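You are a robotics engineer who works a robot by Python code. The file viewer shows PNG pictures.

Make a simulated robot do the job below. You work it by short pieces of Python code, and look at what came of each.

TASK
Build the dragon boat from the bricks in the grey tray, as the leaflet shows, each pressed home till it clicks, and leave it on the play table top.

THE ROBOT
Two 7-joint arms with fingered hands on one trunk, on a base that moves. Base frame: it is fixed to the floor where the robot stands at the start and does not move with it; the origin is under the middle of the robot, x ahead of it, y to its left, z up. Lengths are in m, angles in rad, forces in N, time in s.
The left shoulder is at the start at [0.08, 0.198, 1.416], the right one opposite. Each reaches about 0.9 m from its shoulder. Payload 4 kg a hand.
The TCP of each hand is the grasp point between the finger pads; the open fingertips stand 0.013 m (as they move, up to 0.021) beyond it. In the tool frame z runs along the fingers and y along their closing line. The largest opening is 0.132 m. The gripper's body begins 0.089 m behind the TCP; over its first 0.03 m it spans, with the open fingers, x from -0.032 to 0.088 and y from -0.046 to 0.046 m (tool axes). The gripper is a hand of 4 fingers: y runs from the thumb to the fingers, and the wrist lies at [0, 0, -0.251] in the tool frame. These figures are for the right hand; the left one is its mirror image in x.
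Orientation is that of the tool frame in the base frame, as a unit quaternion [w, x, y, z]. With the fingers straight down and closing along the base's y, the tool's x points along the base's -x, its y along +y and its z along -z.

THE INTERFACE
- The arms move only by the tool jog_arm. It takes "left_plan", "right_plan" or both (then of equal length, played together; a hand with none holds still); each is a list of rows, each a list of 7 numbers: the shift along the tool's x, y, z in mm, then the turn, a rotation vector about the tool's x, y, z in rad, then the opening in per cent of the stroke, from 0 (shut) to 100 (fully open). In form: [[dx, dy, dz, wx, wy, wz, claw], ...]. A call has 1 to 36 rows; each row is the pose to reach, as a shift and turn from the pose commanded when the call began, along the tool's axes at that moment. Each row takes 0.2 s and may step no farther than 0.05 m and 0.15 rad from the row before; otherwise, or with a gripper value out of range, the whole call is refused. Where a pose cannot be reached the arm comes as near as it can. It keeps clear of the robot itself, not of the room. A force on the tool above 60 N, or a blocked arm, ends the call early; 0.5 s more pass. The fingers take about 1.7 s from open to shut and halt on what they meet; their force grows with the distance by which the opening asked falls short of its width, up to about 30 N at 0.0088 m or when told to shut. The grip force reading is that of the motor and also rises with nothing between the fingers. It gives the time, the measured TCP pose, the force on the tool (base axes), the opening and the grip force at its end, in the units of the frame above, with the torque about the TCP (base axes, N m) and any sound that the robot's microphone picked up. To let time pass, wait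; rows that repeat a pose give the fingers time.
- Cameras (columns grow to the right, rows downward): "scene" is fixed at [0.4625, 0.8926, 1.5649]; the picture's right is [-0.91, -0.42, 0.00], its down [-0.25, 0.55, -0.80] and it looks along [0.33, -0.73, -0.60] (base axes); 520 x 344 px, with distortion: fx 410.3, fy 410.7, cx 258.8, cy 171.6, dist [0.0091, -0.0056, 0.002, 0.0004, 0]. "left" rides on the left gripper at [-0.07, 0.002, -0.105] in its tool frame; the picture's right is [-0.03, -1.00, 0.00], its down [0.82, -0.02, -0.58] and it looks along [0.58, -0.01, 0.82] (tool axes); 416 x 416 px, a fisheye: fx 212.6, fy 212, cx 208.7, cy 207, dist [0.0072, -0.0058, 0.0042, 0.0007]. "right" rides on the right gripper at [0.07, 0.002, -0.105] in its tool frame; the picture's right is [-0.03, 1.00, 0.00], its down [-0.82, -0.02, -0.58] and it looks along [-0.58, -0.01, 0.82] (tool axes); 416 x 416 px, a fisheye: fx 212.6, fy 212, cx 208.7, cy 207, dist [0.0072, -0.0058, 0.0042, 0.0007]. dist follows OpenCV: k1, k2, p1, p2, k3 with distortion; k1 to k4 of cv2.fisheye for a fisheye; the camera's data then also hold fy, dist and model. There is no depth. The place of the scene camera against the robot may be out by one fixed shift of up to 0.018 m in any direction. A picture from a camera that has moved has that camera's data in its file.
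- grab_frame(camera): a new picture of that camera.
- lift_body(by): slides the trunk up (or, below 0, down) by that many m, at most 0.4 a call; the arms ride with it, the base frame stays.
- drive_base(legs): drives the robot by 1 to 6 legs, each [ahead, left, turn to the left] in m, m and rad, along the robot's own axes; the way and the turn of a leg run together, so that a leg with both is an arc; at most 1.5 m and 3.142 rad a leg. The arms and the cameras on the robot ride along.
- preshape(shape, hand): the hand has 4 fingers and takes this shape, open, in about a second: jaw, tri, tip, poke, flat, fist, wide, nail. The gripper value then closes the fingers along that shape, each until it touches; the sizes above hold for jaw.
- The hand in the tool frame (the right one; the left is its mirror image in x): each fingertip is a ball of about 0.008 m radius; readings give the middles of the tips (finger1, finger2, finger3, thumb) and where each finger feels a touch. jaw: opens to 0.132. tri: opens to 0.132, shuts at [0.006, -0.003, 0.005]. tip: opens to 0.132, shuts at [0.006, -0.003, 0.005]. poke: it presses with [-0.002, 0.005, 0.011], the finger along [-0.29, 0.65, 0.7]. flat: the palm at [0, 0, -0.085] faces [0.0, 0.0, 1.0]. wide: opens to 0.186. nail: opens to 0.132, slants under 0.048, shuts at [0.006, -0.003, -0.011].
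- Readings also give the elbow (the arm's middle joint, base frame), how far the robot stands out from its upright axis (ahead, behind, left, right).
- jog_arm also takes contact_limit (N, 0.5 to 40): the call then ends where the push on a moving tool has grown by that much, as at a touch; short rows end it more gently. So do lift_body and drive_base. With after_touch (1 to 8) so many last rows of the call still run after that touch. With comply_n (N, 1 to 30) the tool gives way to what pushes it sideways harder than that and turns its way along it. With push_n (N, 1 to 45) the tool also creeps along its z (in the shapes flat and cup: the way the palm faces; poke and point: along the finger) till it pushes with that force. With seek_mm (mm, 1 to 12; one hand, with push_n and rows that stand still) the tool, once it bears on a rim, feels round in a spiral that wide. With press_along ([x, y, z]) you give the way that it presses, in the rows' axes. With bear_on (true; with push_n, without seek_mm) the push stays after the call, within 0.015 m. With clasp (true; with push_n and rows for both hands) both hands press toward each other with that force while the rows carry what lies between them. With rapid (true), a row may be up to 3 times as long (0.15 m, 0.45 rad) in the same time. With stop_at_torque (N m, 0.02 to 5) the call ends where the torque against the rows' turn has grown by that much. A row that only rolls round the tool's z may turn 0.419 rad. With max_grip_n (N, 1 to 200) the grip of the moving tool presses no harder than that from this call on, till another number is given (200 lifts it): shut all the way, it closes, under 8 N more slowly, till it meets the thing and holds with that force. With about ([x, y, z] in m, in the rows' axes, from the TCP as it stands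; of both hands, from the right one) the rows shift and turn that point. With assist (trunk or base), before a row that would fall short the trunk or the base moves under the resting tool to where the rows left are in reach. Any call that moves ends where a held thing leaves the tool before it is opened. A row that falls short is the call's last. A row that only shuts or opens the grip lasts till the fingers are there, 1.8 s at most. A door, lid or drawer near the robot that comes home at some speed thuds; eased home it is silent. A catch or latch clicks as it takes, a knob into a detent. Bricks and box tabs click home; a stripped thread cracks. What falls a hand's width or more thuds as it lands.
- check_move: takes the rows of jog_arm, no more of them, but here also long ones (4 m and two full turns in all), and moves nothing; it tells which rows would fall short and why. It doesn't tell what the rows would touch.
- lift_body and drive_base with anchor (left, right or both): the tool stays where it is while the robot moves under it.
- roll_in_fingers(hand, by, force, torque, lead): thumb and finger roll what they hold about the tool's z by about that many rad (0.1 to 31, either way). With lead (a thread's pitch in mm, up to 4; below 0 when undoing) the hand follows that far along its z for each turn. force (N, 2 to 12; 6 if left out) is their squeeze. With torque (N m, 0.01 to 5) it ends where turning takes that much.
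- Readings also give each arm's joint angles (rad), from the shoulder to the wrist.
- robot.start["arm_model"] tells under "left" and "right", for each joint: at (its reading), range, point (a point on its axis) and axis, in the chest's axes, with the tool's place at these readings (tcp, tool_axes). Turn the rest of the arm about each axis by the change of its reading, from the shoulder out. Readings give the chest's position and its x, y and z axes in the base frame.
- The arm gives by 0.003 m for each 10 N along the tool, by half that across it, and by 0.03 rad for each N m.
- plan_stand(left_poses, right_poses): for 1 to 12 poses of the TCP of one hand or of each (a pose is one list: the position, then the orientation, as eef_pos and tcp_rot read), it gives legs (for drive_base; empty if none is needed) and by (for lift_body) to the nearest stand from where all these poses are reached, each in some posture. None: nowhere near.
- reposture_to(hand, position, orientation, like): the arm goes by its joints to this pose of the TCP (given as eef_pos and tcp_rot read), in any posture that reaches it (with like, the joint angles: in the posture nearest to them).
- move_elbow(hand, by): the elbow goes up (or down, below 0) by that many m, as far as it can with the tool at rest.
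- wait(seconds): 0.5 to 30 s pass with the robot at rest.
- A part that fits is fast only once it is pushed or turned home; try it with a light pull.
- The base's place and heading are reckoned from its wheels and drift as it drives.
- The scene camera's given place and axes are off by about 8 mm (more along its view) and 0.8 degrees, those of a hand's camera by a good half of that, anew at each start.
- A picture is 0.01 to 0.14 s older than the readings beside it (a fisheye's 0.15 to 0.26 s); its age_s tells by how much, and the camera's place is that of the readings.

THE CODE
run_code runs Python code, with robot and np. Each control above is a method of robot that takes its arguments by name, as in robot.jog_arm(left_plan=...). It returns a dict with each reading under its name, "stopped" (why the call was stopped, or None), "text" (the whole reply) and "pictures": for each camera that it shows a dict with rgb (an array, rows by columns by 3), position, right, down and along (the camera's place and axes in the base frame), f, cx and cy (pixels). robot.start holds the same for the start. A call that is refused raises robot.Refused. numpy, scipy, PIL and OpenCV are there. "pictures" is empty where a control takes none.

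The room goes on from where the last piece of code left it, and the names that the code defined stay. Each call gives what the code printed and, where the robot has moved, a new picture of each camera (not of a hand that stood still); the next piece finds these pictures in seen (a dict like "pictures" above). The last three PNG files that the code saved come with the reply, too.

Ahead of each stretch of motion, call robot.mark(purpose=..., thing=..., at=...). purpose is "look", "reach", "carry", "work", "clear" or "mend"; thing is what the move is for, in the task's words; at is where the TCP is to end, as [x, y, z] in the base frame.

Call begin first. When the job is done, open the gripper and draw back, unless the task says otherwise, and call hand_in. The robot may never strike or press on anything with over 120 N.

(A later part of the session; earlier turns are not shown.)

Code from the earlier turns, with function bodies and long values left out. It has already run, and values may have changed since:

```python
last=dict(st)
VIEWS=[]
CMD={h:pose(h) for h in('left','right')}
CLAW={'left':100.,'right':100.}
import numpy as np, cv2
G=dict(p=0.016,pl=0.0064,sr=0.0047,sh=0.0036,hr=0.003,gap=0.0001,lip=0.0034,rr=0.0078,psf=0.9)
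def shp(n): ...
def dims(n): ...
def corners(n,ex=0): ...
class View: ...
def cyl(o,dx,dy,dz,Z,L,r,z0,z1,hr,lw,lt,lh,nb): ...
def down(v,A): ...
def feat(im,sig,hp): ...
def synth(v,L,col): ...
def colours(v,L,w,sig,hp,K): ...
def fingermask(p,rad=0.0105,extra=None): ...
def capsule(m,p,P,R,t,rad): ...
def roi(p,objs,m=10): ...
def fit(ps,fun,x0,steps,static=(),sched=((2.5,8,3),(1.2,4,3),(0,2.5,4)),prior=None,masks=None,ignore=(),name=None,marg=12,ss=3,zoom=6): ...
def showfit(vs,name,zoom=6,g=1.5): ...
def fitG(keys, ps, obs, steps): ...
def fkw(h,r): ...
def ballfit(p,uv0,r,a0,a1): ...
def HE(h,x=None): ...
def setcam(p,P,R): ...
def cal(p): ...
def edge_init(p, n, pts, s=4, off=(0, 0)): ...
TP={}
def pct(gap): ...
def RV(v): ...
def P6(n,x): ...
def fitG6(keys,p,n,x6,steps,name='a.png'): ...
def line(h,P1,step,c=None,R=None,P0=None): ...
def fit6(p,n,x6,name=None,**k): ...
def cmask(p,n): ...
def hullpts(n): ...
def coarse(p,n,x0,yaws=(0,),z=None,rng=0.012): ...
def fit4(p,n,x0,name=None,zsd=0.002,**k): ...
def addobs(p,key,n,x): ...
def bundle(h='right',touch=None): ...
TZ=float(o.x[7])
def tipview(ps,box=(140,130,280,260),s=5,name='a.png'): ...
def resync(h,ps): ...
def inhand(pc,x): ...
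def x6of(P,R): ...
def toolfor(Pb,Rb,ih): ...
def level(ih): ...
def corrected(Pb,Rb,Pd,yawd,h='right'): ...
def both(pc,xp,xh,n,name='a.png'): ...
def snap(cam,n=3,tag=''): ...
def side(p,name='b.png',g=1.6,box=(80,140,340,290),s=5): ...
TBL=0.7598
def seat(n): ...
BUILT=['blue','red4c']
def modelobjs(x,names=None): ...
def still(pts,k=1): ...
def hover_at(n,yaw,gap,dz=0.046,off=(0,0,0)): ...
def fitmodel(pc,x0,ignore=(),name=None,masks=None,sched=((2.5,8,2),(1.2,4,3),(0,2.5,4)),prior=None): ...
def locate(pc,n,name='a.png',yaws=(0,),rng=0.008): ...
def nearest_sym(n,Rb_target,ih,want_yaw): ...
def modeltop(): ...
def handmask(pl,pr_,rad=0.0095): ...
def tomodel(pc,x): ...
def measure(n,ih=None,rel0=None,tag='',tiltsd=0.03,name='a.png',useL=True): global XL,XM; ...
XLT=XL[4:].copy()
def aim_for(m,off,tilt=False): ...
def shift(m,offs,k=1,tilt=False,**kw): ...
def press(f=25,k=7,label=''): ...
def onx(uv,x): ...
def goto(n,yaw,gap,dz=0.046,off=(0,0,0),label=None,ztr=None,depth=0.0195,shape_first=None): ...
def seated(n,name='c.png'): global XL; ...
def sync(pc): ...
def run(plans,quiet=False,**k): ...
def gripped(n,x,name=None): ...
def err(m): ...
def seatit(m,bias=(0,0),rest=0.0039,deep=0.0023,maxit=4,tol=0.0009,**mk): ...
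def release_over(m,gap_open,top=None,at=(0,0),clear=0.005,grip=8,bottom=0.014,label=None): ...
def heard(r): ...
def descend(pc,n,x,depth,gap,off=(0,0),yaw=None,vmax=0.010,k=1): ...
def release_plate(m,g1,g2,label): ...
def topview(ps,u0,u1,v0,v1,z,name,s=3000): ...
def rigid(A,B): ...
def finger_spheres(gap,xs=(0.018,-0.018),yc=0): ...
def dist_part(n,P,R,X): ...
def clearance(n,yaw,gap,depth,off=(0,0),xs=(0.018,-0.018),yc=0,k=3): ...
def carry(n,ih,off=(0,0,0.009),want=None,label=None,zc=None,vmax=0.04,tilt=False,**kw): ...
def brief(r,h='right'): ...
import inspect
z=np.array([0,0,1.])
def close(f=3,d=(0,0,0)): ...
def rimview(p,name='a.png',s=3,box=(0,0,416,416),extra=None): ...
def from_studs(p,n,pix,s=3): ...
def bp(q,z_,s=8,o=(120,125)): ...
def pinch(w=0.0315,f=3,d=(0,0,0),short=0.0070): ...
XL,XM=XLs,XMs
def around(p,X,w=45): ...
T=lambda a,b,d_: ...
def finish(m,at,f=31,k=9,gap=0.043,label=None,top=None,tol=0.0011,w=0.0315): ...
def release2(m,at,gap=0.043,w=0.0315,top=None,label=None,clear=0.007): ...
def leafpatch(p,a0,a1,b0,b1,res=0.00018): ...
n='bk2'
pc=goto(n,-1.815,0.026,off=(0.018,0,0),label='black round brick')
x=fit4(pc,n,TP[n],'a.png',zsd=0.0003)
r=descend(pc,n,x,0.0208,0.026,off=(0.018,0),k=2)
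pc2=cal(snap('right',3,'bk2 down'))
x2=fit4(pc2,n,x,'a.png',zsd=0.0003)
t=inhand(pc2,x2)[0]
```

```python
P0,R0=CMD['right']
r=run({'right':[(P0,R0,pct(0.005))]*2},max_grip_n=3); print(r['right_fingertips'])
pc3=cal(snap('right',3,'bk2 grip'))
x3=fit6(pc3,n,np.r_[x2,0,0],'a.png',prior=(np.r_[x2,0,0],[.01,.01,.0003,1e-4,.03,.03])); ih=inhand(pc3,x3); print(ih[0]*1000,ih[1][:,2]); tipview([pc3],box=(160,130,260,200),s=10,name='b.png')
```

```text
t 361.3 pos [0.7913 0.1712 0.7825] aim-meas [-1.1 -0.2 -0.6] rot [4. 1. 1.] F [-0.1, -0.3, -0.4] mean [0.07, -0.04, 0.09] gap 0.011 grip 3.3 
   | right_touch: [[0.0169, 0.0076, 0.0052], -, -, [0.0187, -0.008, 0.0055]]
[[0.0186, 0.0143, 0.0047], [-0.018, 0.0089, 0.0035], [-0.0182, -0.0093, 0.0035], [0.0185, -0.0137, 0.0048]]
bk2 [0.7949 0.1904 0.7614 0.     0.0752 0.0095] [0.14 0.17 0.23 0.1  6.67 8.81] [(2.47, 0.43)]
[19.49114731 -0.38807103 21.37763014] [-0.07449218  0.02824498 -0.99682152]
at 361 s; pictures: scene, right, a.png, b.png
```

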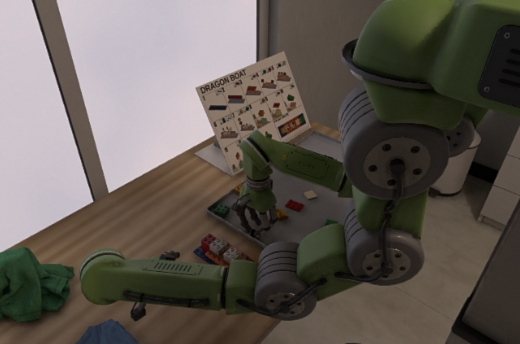

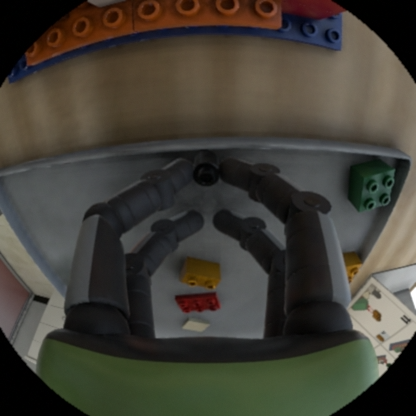

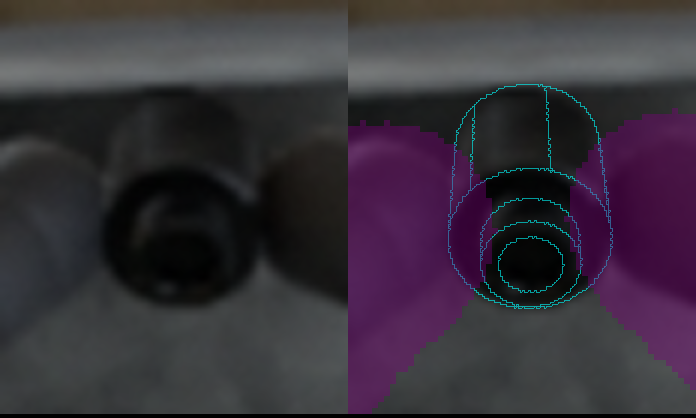

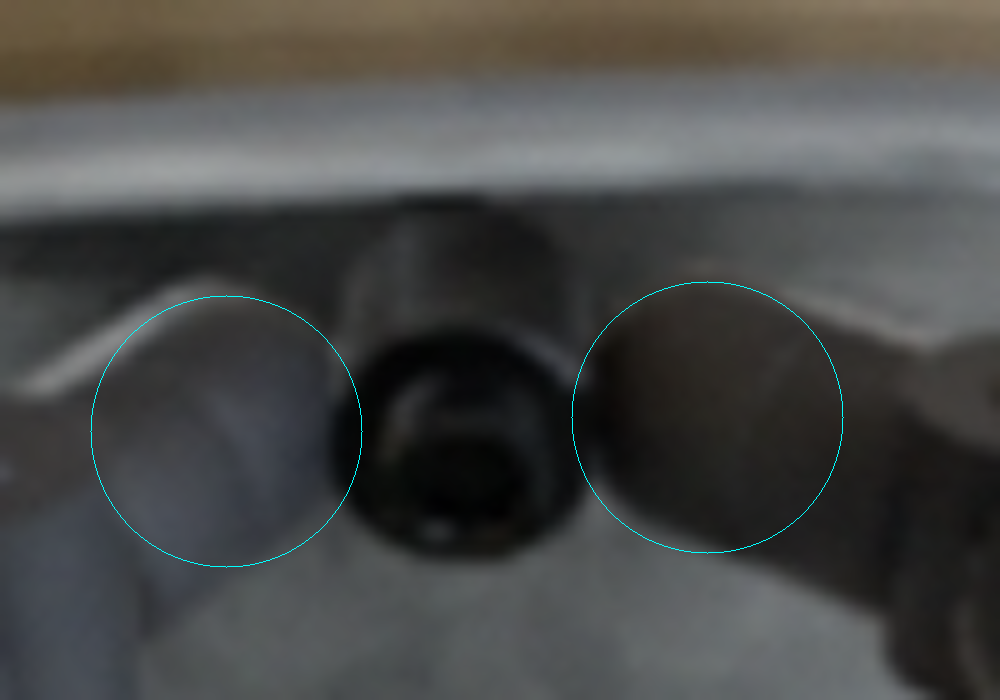

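```python
r=run({'right':[(P0,R0,0)]*2},max_grip_n=9); print(r['right_fingertips'])
pc4=cal(snap('right',3,'bk2 grip2')); tipview([pc3,pc4],box=(170,135,245,200),s=10,name='b.png')
```

```text
t 362.0 pos [0.7913 0.1712 0.7825] aim-meas [-1.1 -0.2 -0.6] rot [4. 1. 1.] F [0.3, -0.3, 0.5] mean [-0.31, 0.12, -0.05] gap 0.0093 grip 8.9 
   | right_touch: [[0.0181, 0.0078, 0.0056], -, -, [0.0186, -0.0068, 0.0049]]
[[0.0186, 0.0143, 0.0047], [-0.0181, 0.0062, 0.0021], [-0.0188, -0.0049, 0.0025], [0.018, -0.0134, 0.0053]]
at 362 s; pictures: scene, b.png
```

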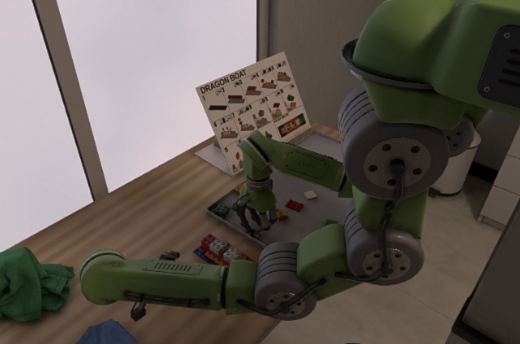

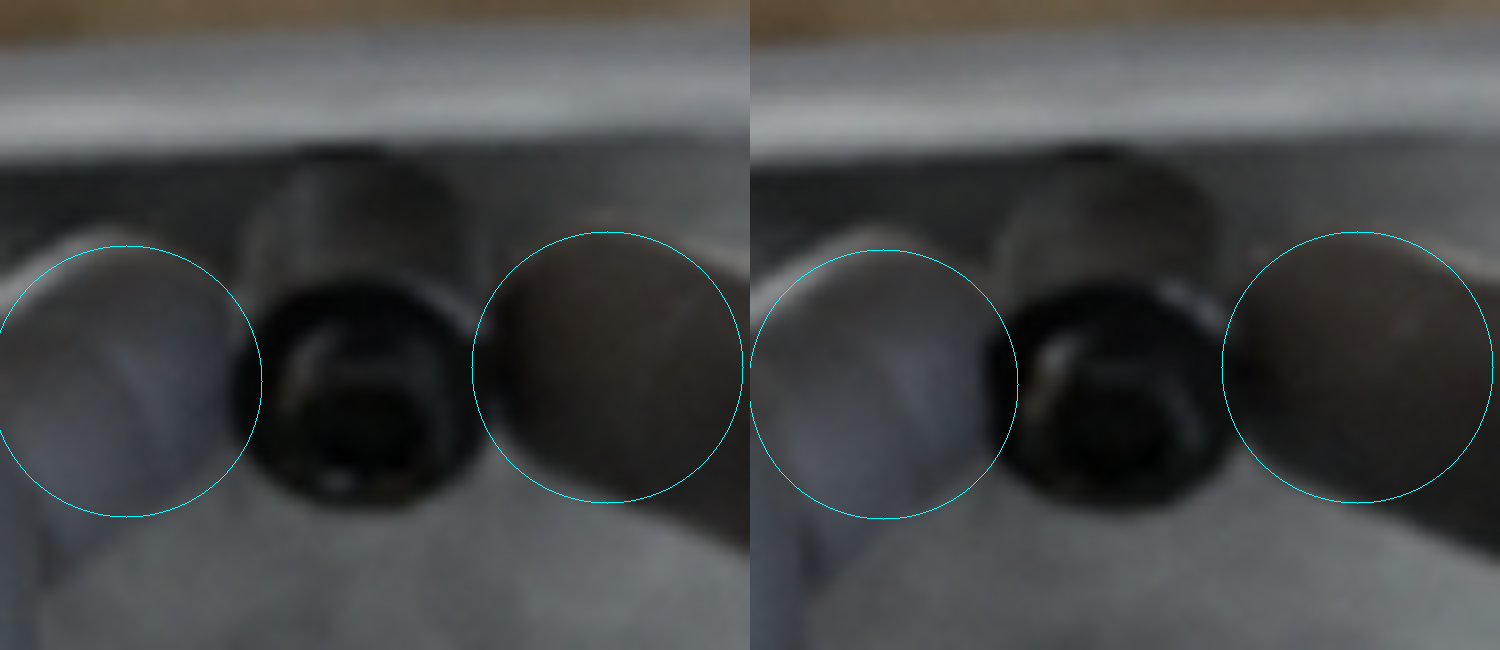

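```python
ih=(np.array([0.0183,0.0001,0.0208]),ih[1])
r,ih=carry(n,ih,off=(0,0,0.009),want=-1.04,label='black round brick')
print(r['right_fingertips'])
m=measure(n,ih,tiltsd=0.03)
side(m['pl'],box=(160,150,270,250),s=10)
```

```text
t 365.1 pos [0.7903 0.2836 0.8404] aim-meas [ 0.4 -1.8  0.4] rot [1. 2. 3.] F [0.6, 0.1, -0.1] mean [-0.05, 0.23, -0.17] gap 0.009 grip 8.6 
   | right_touch: [[0.0184, 0.0078, 0.0044], -, -, [0.0194, -0.0074, 0.0048]]
[[0.0186, 0.0143, 0.0047], [-0.0181, 0.0062, 0.0021], [-0.0175, -0.0055, 0.0026], [0.018, -0.0134, 0.0053]]
model R [7.941e-01 3.049e-01 7.588e-01 2.893e+00 2.500e-03 2.200e-03] [(2.5, 0.64)] L-R mm [-1.3 -0.3 -0.3 -0.3] [(3.55, 0.62)]
bk2 off seat mm: right only [2.84 1.28 6.65] [ -6. -16.  -7.]  both [3.4  0.42 9.22] yaw,tilt mrad [-6. -8. 16.] sd [0.1  0.11 0.24 0.1  5.91 5.69] [(1.73, 0.76), (12.06, 0.41)]
   in hand [18.3  0.7 21. ]
at 365 s; pictures: scene, right, a.png, b.png
```

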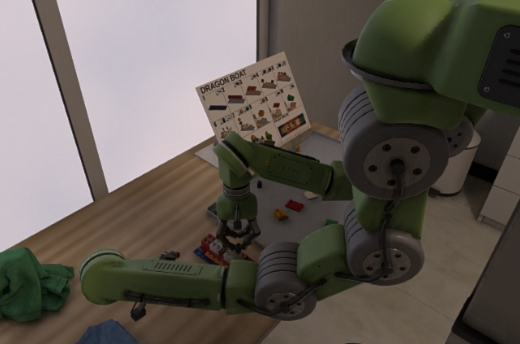

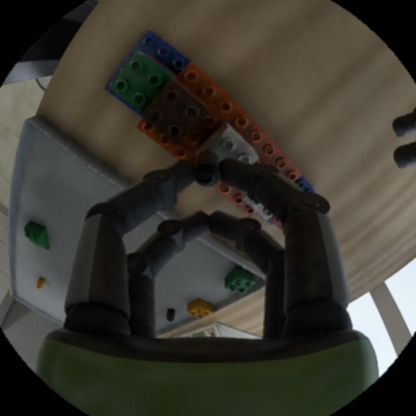

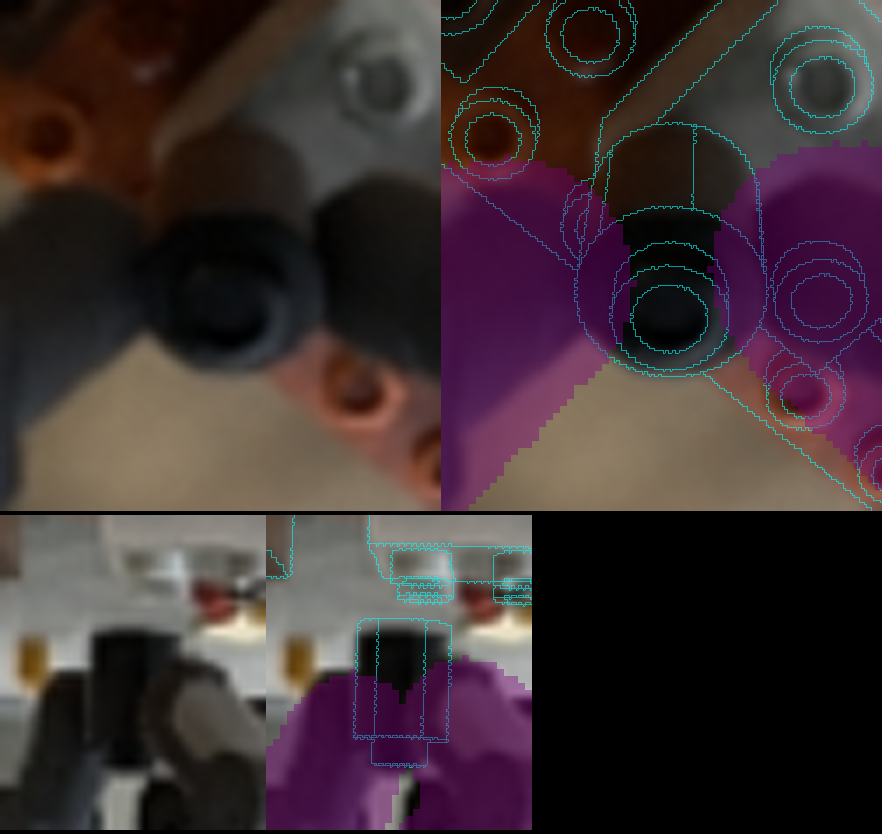

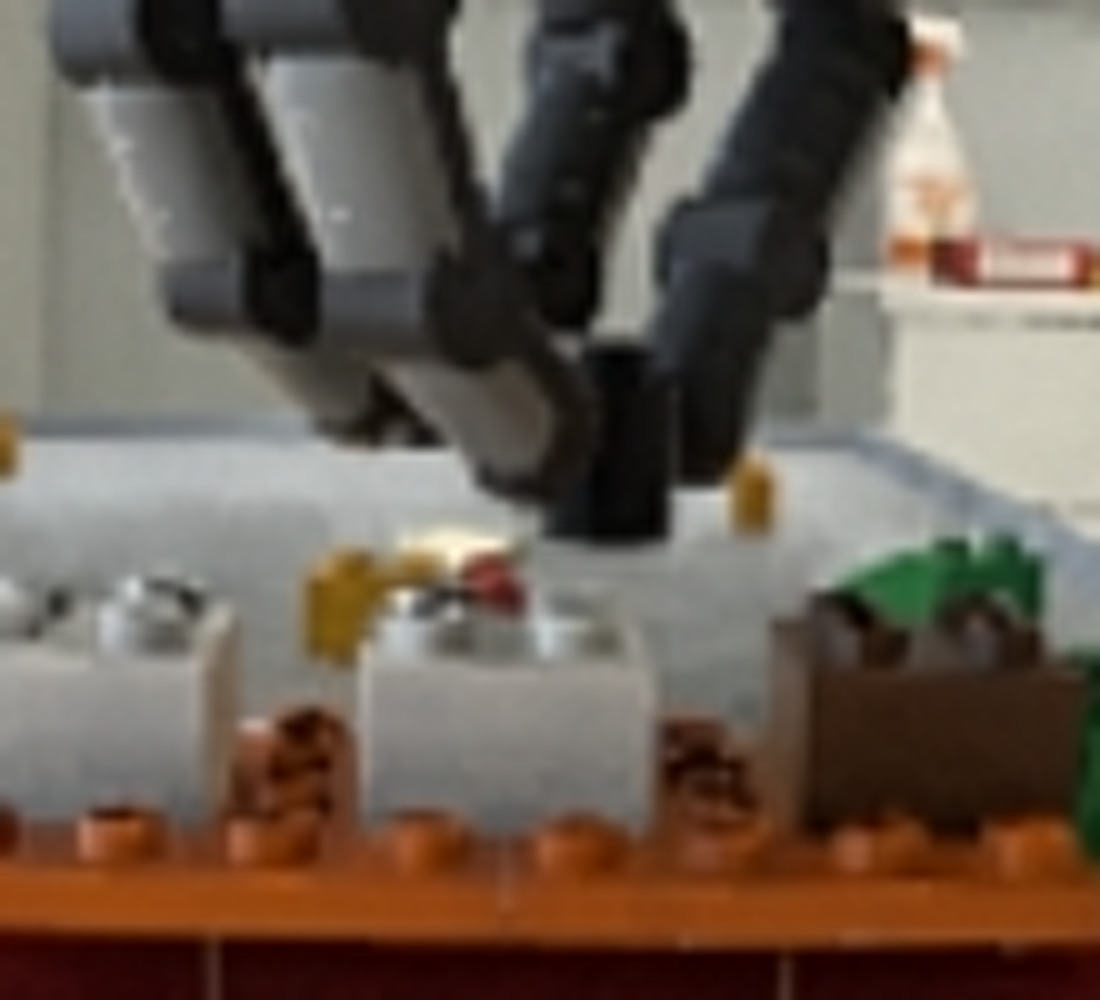

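```python
def measure_r(n,ih,name='a.png',rr=0.0075,tiltsd=0.015,prs=None):
    global XM,XL
    pr_,pl=prs or (cal(snap('right',3,n)),cal(snap('left',3,n))); Pq,Rq=pr_['tool']
    held=(n,Pq+Rq@ih[0],Rq@ih[1]); mr=fingermask(pr_); ml=handmask(pl,pr_)
    xr,sd,ir=fitmodel(pr_,XM,ignore=[held],masks=[mr],prior=(np.r_[XM[:2],TBL,XM[3],0,0],[.01,.01,.004,.05,.004,.004]))
    G['psf']=0.6; xl,sd,il=fitmodel(pl,XL+np.r_[(xr-XM)[:2],0,xr[3]-XM[3],0,0],ignore=[held],masks=[ml],prior=(np.r_[xr[:2],XL[2],xr[3],XLT],[.002,.002,.002,.005,.003,.003])); G['psf']=0.75
    _,P,R=P6('m',xr); rel=x6of((held[1]-P)@R,R.T@held[2]); rel[3]=0; rel_ih=rel.copy()
    qr=tomodel(pr_,xr); ql=tomodel(pl,xl); stat=[(k_,seat(k_),np.eye(3)) for k_ in BUILT]
    mr2=fingermask(pr_,0.0078); ml2=fingermask(pl).astype(np.uint8)
    for t in pr_['tips']:
        if (t[1]*(Rq.T@(pl['position']-Pq))[1]>0): capsule(ml2,pl,Pq,Rq,t,0.0085)
    old=G['rr']; G['rr']=rr
    try: rel,sd,ih_,vs=fit([qr,ql],lambda x:[P6(n,x)],rel,[2e-4,2e-4,3e-4,.008,.01,.01],static=stat,masks=[mr2,ml2>0],prior=(np.r_[rel[:4],0,0],[.01,.01,.01,1e-4,tiltsd,tiltsd]),name=name,sched=((1.2,4,3),(0,2.5,5)),zoom=9)
    finally: G['rr']=old; G['psf']=0.8
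    XM=xr; XL=xl
    print('model R',xr.round(4),ir,'L-R mm',((xl-xr)[:4]*1000).round(1),il)
    print(n,'off seat mm: by given in-hand',((rel_ih[:3]-seat(n))*1000).round(2),' fit',((rel[:3]-seat(n))*1000).round(2),'tilt',(rel[4:]*1000).round(0),'sd',(sd*1000).round(2),ih_)
    _,Pb,Rb=P6(n,rel); ihn=((P+R@Pb-Pq)@Rq,Rq.T@R@Rb); print('   in hand',(ihn[0]*1000).round(1))
    return dict(rel=rel,rel_ih=rel_ih,ih=ihn,pr=pr_,pl=pl,xr=xr,n=n)
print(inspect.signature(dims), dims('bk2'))
m=measure_r(n,m['ih'])
```

```text
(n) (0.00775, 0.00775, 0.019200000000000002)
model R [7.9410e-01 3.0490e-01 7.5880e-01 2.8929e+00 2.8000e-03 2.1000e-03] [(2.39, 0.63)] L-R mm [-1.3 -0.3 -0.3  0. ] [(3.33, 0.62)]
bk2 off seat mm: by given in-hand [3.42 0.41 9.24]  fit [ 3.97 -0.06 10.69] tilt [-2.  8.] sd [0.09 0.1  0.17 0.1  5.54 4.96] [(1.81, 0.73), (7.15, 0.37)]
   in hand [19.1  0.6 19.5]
at 365 s; pictures: a.png
```

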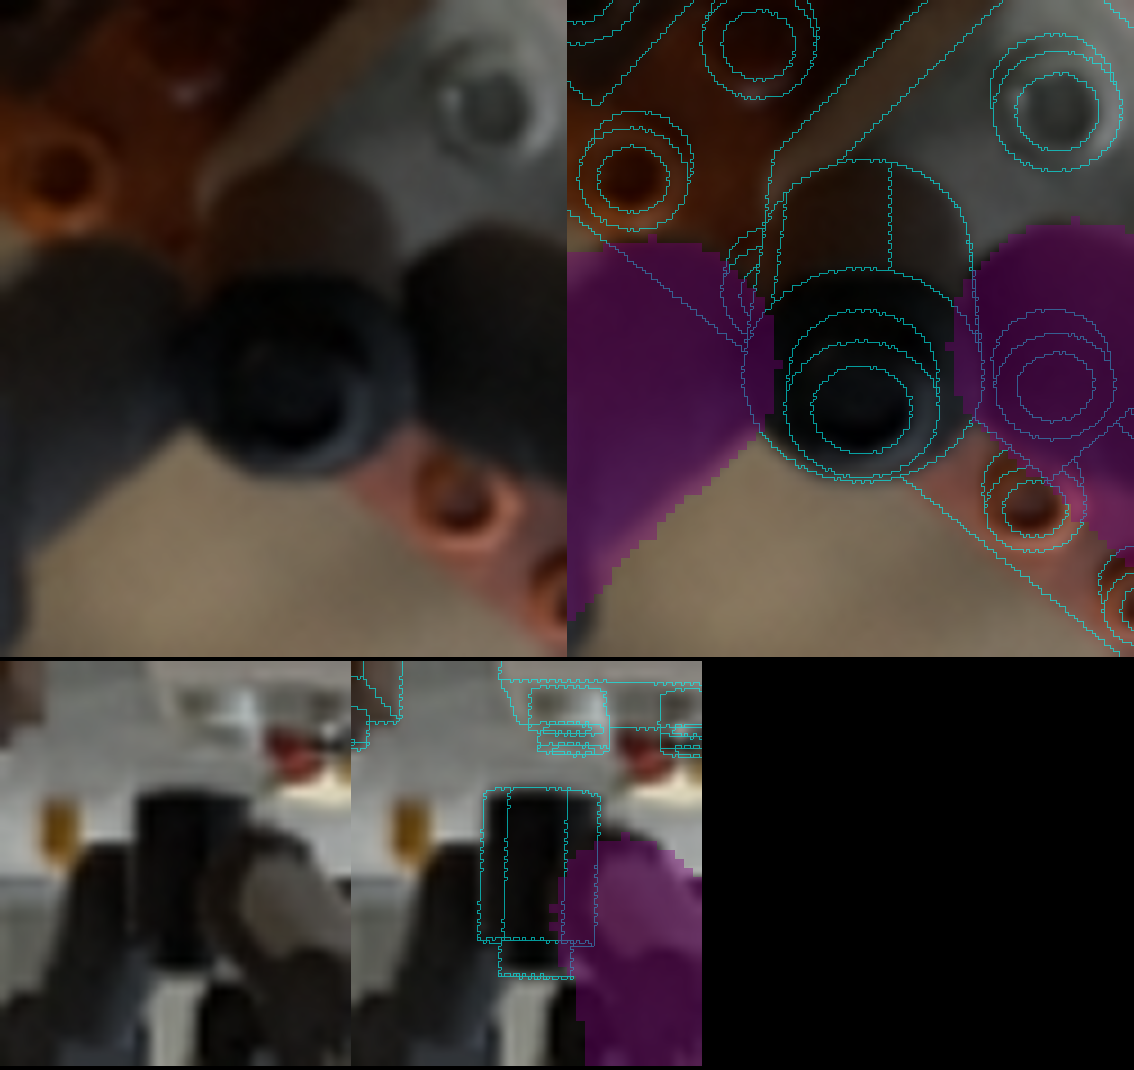

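```python
shift(m,[(0.002,0,0.0085),(0.0004,0,0.0060)],3)
m=measure_r(n,m['ih']); print(err(m))
```

```text
t 366.2 pos [0.7945 0.281  0.8357] aim-meas [-0.3 -0.1  0.4] rot [0. 0. 3.] F [-0.1, 0.1, -0.7] mean [0.34, 0.04, 0.25] gap 0.009 grip 9.0 
   | right_touch: [[0.0175, 0.0092, 0.0053], -, -, [0.0184, -0.0069, 0.0048]]
model R [7.941e-01 3.041e-01 7.591e-01 2.892e+00 1.600e-03 2.100e-03] [(2.64, 0.64)] L-R mm [-1.5 -0.  -0.6 -2.1] [(3.44, 0.63)]
bk2 off seat mm: by given in-hand [-1.2   0.49  6.21]  fit [-1.4   0.54  6.03] tilt [-3. 15.] sd [0.12 0.11 0.19 0.1  5.69 6.07] [(2.0, 0.74), (7.71, 0.28)]
   in hand [18.9  0.7 19.7]
(array([-0.00140154,  0.000543  ,  0.00602538]), 0)
at 366 s; pictures: scene, right, a.png
```

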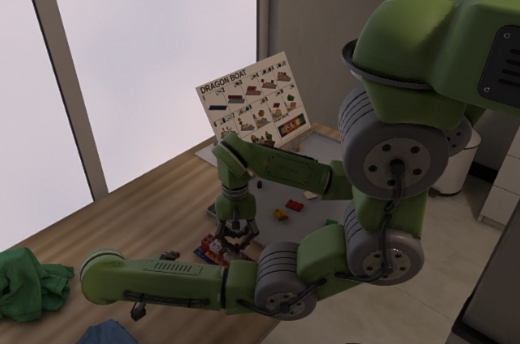

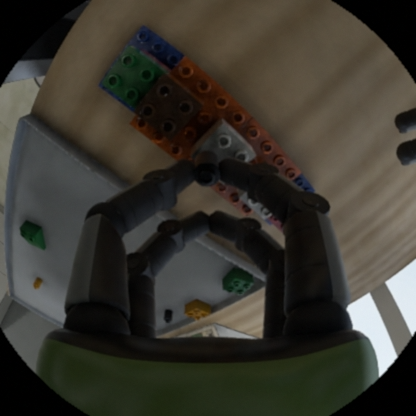

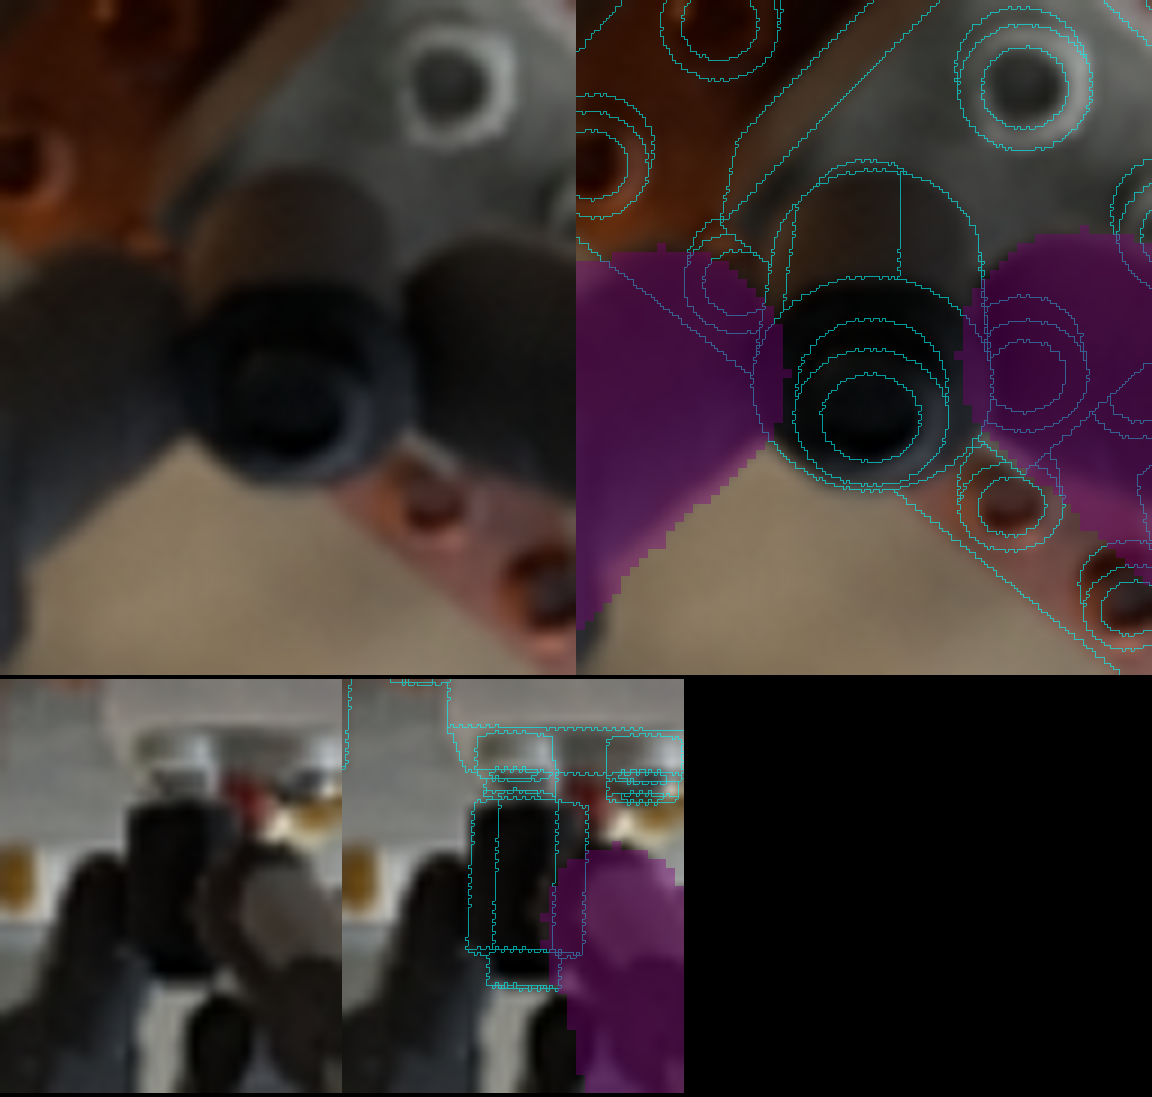

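```python
shift(m,[(-0.0003,0.00012,0.0053)],3)
m=measure_r(n,m['ih'],name=None); print(err(m))
```

```text
t 367.1 pos [0.7933 0.281  0.836 ] aim-meas [-0.1  0.6 -0.6] rot [0. 0. 3.] F [-0.5, -0.2, -0.4] mean [-0.01, 0.16, 0.28] gap 0.009 grip 8.9 
   | right_touch: [[0.0192, 0.0085, 0.0053], -, -, [0.0195, -0.0069, 0.0049]]
model R [7.9320e-01 3.0450e-01 7.5970e-01 2.8929e+00 1.6000e-03 2.8000e-03] [(2.55, 0.62)] L-R mm [-0.6 -0.4 -1.2 -1.9] [(3.68, 0.64)]
bk2 off seat mm: by given in-hand [-0.27  0.25  5.36]  fit [0.04 0.02 5.93] tilt [-4.  9.] sd [0.12 0.11 0.14 0.1  5.9  6.46] [(1.84, 0.62), (9.06, 0.29)]
   in hand [19.3  0.6 19.1]
(array([3.78029372e-05, 1.88975379e-05, 5.93074870e-03]), 0)
at 367 s; pictures: scene
```

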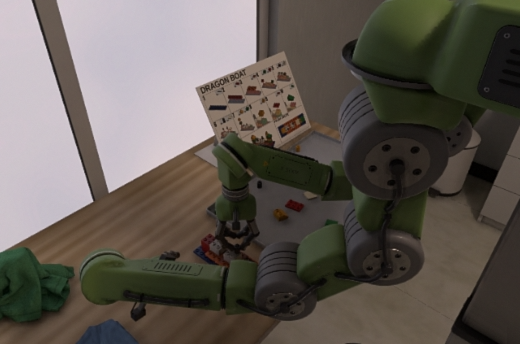

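```python
shift(m,[(0.00005,0,0.0045),(0.00005,0,0.0033),(0.00005,0,0.0024)],2)
m=measure_r(n,m['ih']); print(err(m))
```

```text
t 368.2 pos [0.7956 0.2811 0.8333] aim-meas [-2.4  0.5 -1.4] rot [0. 0. 3.] F [0.5, -0.5, 1.7] mean [0.06, 0.53, 1.33] gap 0.009 grip 9.4 
   | right_touch: [[0.0179, 0.0082, 0.0044], -, -, [0.019, -0.0065, 0.0049]]
model R [7.9510e-01 3.0480e-01 7.5890e-01 2.8928e+00 1.1000e-03 3.5000e-03] [(2.42, 0.65)] L-R mm [-1.8 -0.8 -0.3 -2.9] [(3.58, 0.64)]
bk2 off seat mm: by given in-hand [-0.33  0.16  4.23]  fit [0.12 0.37 3.4 ] tilt [-19. -23.] sd [0.17 0.13 0.18 0.1  7.57 8.74] [(2.06, 0.62), (7.83, 0.43)]
   in hand [19.4  0.2 20. ]
(array([0.00011802, 0.00036608, 0.00340085]), 0)
at 368 s; pictures: scene, a.png
```

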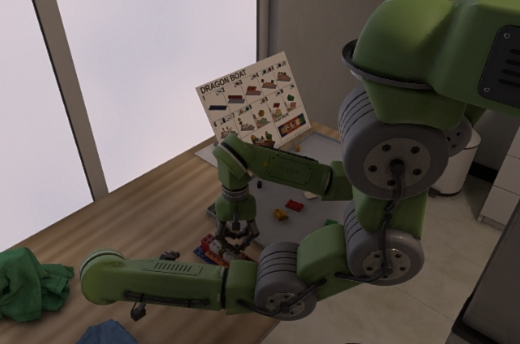

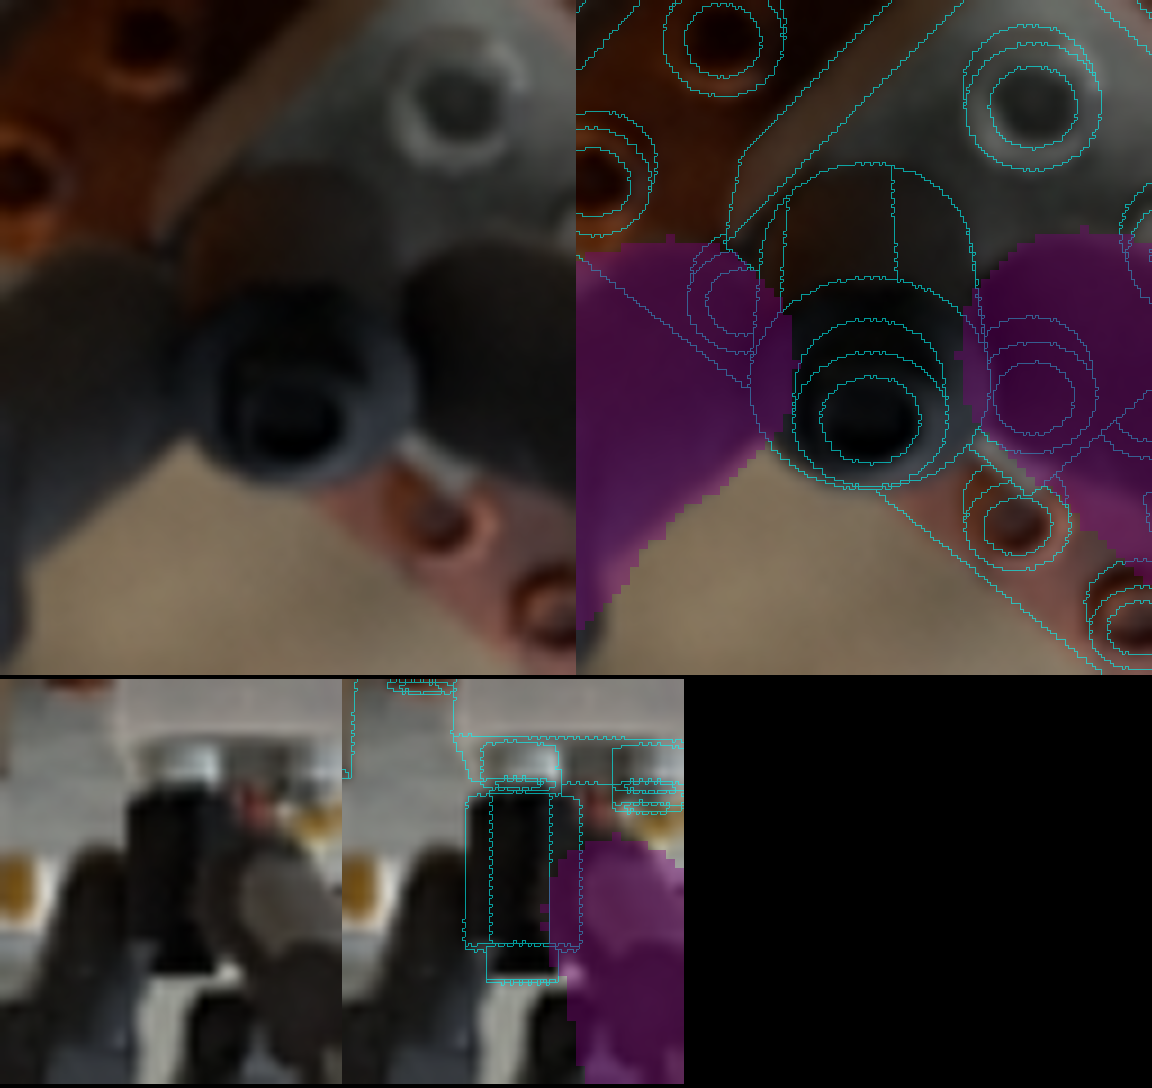

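```python
r=press(10,6,'black round brick'); print(r['right_fingertips'])
m2=measure_r(n,m['ih']); print(err(m2))
```

```text
t 369.6 pos [0.7936 0.2811 0.8285] aim-meas [-0.4  0.5  3.4] rot [-8.  2.  3.] F [-1.0, 0.6, 9.4] mean [0.23, 0.22, 5.92] gap 0.0093 grip 8.8 
   | right_touch: [[0.0174, 0.0082, 0.005], -, -, [0.0198, -0.0063, 0.0055]]
   | heard: click
[[0.0181, 0.0132, 0.0057], [-0.0181, 0.0062, 0.0021], [-0.0175, -0.0055, 0.0026], [0.0187, -0.0128, 0.0052]]
model R [0.7939 0.3042 0.7587 2.8915 0.0039 0.0037] [(2.47, 0.64)] L-R mm [-1.  -0.7 -0.1 -1.1] [(3.51, 0.65)]
bk2 off seat mm: by given in-hand [ 0.62 -0.16 -0.99]  fit [ 0.39 -0.52  0.69] tilt [-18.  -6.] sd [0.15 0.15 0.22 0.1  7.22 7.06] [(1.75, 0.72), (6.26, 0.4)]
   in hand [19.5  0.6 18.3]
(array([ 0.00038736, -0.00052109,  0.00068638]), 0)
at 370 s; pictures: scene, right, a.png
```

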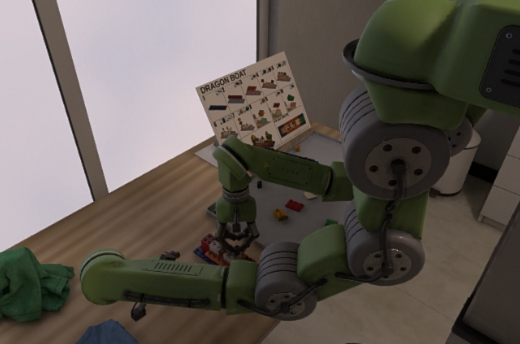

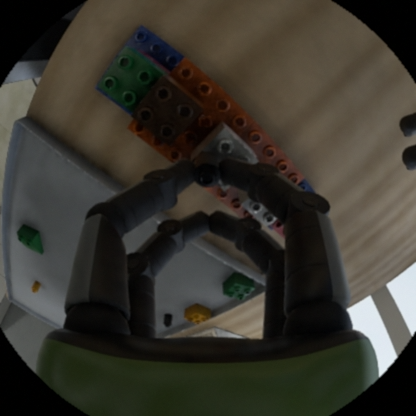

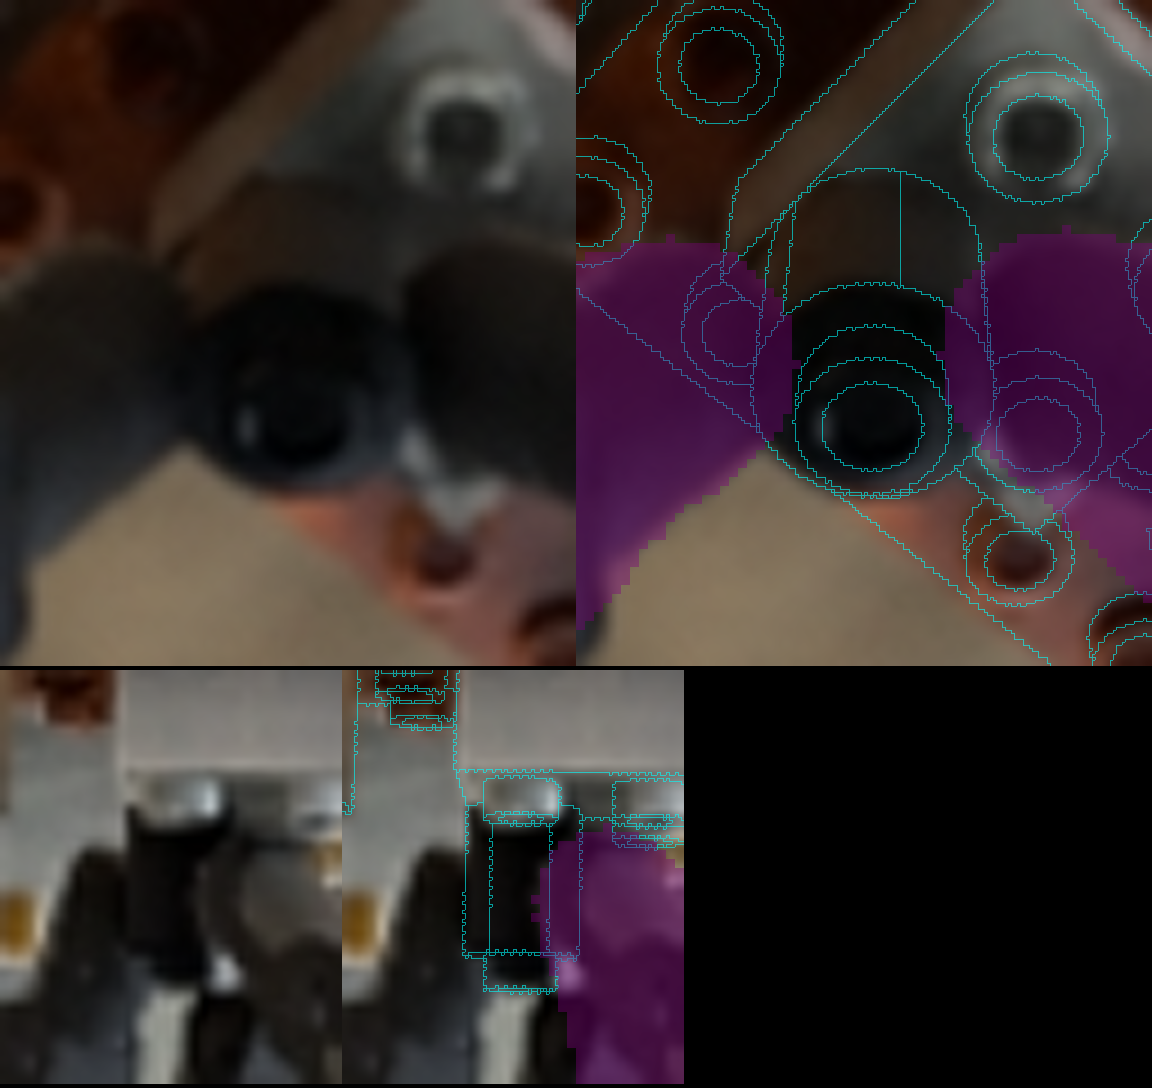

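```python
def letgo(g1,g2,label,w=0.0155):
    P0,R0=CMD['right']; F=max(0,last['right_force'][2]); u=max(0,F-1.0)*4.6e-4
    robot.mark(purpose='clear',thing=label,at=list(map(float,P0+z*(u+0.03))))
    r=run({'right':[(P0+z*u,R0,CLAW['right']),(P0+z*u,R0,pct(g1)),(P0+z*u,R0,pct(g1))]})
    ty=np.abs(np.array(r['right_fingertips'])[:,1]); print('   opened',ty)
    if ty.min()<w/2+0.0075: raise RuntimeError('not open')
    P0=CMD['right'][0]
    r=run({'right':[(P0+z*0.003,R0,pct(g1)),(P0+z*0.007,R0,pct(g2))]},quiet=True)
letgo(0.0185,0.024,'black round brick')
BUILT.append('bk2')
n='bk1'
pc=goto(n,-1.815,0.026,off=(0.018,0,0),label='black round brick')
seated('bk2')
x=fit4(pc,n,TP[n],'a.png',zsd=0.0003); print(inhand(pc,x)[0]*1000, last['right_fingertips'])
rimview(pc,'b.png',s=4,box=(60,60,360,280))
```

```text
t 371.5 pos [0.7937 0.2812 0.8283] aim-meas [-0.5  0.4 -0.5] rot [-2.  1.  3.] F [-0.4, 0.7, -0.7] mean [0.08, -0.33, 0.06] gap 0.0166 grip 0.1 
   opened [0.0165 0.0175 0.0166 0.0173]
t 375.1 pos [ 0.8688 -0.0245  0.81  ] aim-meas [-2.6  0.2 -1.2] rot [ 1. -4. -3.] F [-0.3, 0.4, 0.6] mean [0.42, -0.29, -0.38] gap 0.0241 grip 0.0 
bk2 side check: along -0.39 mm, up 0.43 mm, pitch 23 mrad [(6.61, 0.7)] [(3.56, 0.65)] model moved [ 0.1  0.2 -0.  -1.4]
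bk1 [ 0.8692 -0.008   0.7619  0.    ] [0.05 0.1  0.21 0.1 ] [(2.32, 0.8)]
[16.59311182 -2.96213124 47.70034498] [[0.0179, 0.0198, 0.0044], [-0.0177, 0.021, 0.0048], [-0.018, -0.0209, 0.0053], [0.0195, -0.0211, 0.0059]]
at 375 s; pictures: scene, right, c.png, a.png, b.png
```

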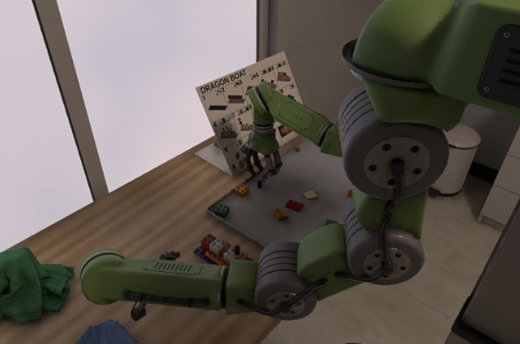

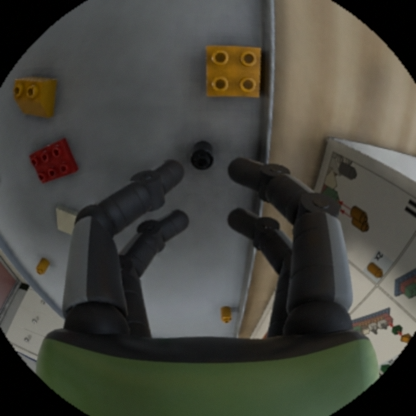

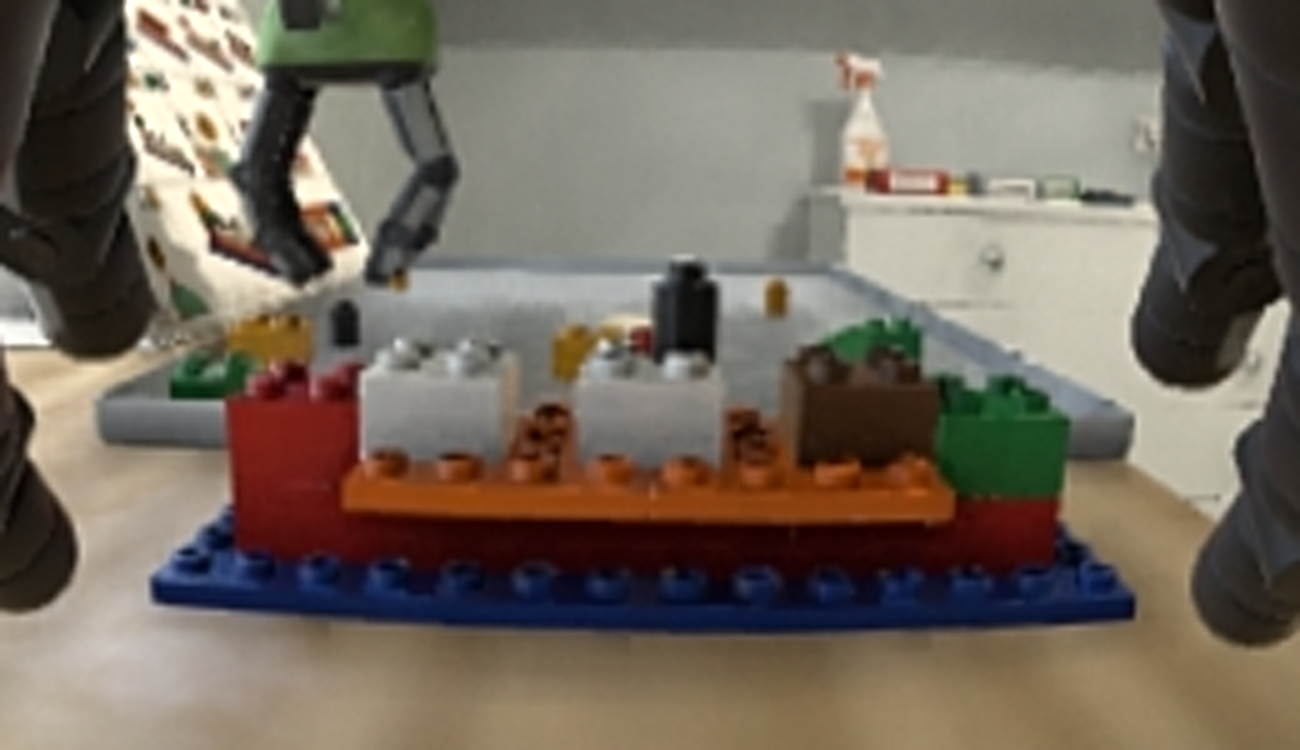

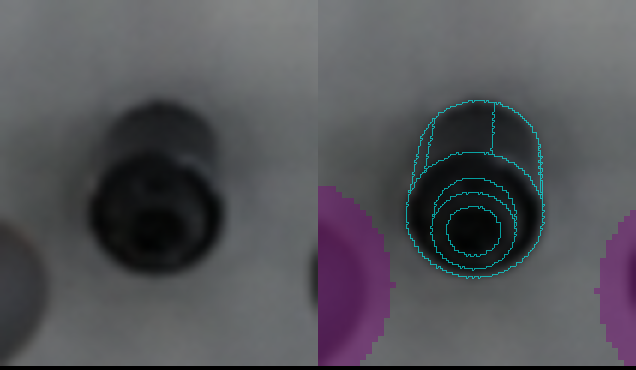

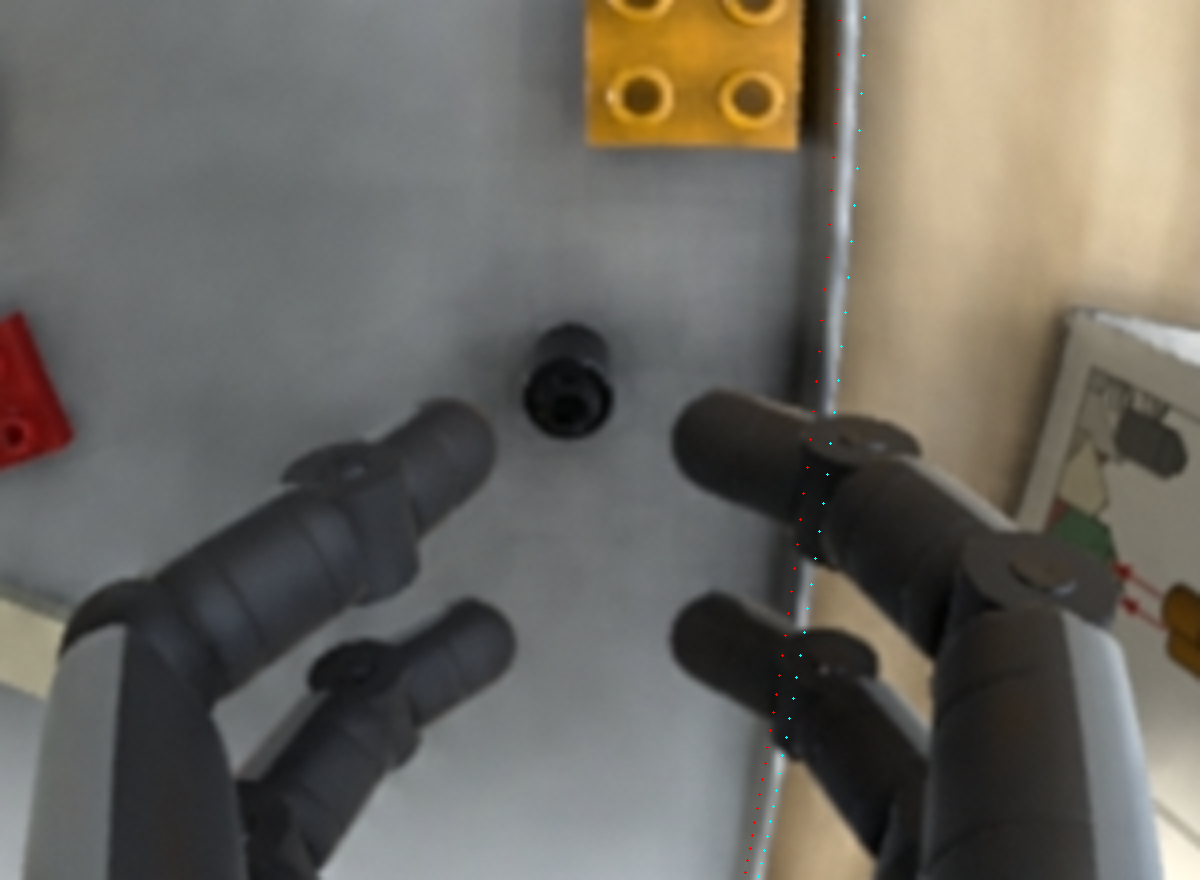

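```python
TP['yel2']=locate(pc,'yel2',name=None); PCY2=pc
TP['redp']=locate(pc,'redp',name=None); TP['yslope']=locate(pc,'yslope',name='c.png')
def take_round(pc,n,x,depth=0.0215,gap=0.026,label=None):
    r=descend(pc,n,x,depth,gap,off=(0.0178,0),k=2)
    pc2=cal(snap('right',3,n+' down')); x2=fit4(pc2,n,x,'a.png',zsd=0.0003); t=inhand(pc2,x2)[0]; tp=np.array(r['right_fingertips']); yc=(tp[0,1]+tp[3,1])/2; print(t*1000,yc)
    d=np.array([t[0]-0.0178,t[1]-yc,0])
    if np.abs(d).max()>0.0035: return None
    P0,R0=CMD['right']; pts=[]
    if np.abs(d).max()>0.0009:
        P0=P0+R0@d*0.75; r=run({'right':[(P0,R0,CLAW['right'])]*3})
        pc2=cal(snap('right',3,n+' down')); x2=fit4(pc2,n,x,'a.png',zsd=0.0003); t=inhand(pc2,x2)[0]; print(t*1000)
        if max(abs(t[0]-0.0178),abs(t[1]-yc))>0.0015: return None
    r=run({'right':[(P0,R0,pct(0.005))]*2},max_grip_n=3,quiet=True)
    r=run({'right':[(P0,R0,0)]},max_grip_n=9); print(r['right_fingertips'])
    pc4=cal(snap('right',3,n+' grip')); tipview([pc2,pc4],box=(170,135,245,200),s=10,name='b.png')
    return (np.array([0.019,0.0005,t[2]-0.0018]),np.diag([1.,-1,-1]))
ih=take_round(pc,n,x); print(ih)
```

```text
yel2 [ 0.9033  0.0444  0.7643 -0.2528] [0.02 0.02 0.13 1.38] [(3.62, 0.71)]
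redp [ 0.738   0.0287  0.7643 -0.0815] [0.14 0.04 0.14 2.17] [(2.61, 0.78)]
yslope [ 0.7544  0.0869  0.762  -2.1819] [0.14 0.06 0.16 3.35] [(2.49, 0.72)]
t 376.6 pos [ 0.8638 -0.0259  0.7861] aim-meas [-0.2  1.  -2.8] rot [ 1. -4. -6.] F [0.1, 0.1, 0.2] mean [0.18, -0.35, 0.02] gap 0.0241 grip 0.0 
bk1 [ 0.8692 -0.0088  0.7611  0.    ] [0.05 0.11 0.22 0.1 ] [(2.15, 0.67)]
[16.98437252  1.58319519 24.77118527] -0.0006499999999999995
t 377.3 pos [ 0.8664 -0.026   0.786 ] aim-meas [-1.3  0.1 -2.7] rot [ 1. -4. -6.] F [0.0, -0.7, 0.2] mean [-0.3, -0.05, -0.01] gap 0.0241 grip 0.1 
bk1 [ 0.8689 -0.0084  0.761   0.    ] [0.05 0.12 0.21 0.1 ] [(2.44, 0.63)]
[17.36773274 -0.65911716 24.51167398]
t 379.2 pos [ 0.8664 -0.0259  0.786 ] aim-meas [-1.3 -0.  -2.7] rot [ 1. -4. -6.] F [0.5, 1.4, 0.2] mean [0.2, -0.03, -0.04] gap 0.0072 grip 9.3 
   | right_touch: [[0.0187, 0.009, 0.0064], -, -, [0.0177, -0.007, 0.0049]]
[[0.0183, 0.0135, 0.006], [-0.0175, 0.0064, 0.0036], [-0.0186, -0.0057, 0.0027], [0.0192, -0.0122, 0.0053]]
(array([0.019     , 0.0005    , 0.02271167]), array([[ 1.,  0.,  0.],
       [ 0., -1.,  0.],
       [ 0.,  0., -1.]]))
at 379 s; pictures: scene, right, c.png, a.png, b.png
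```

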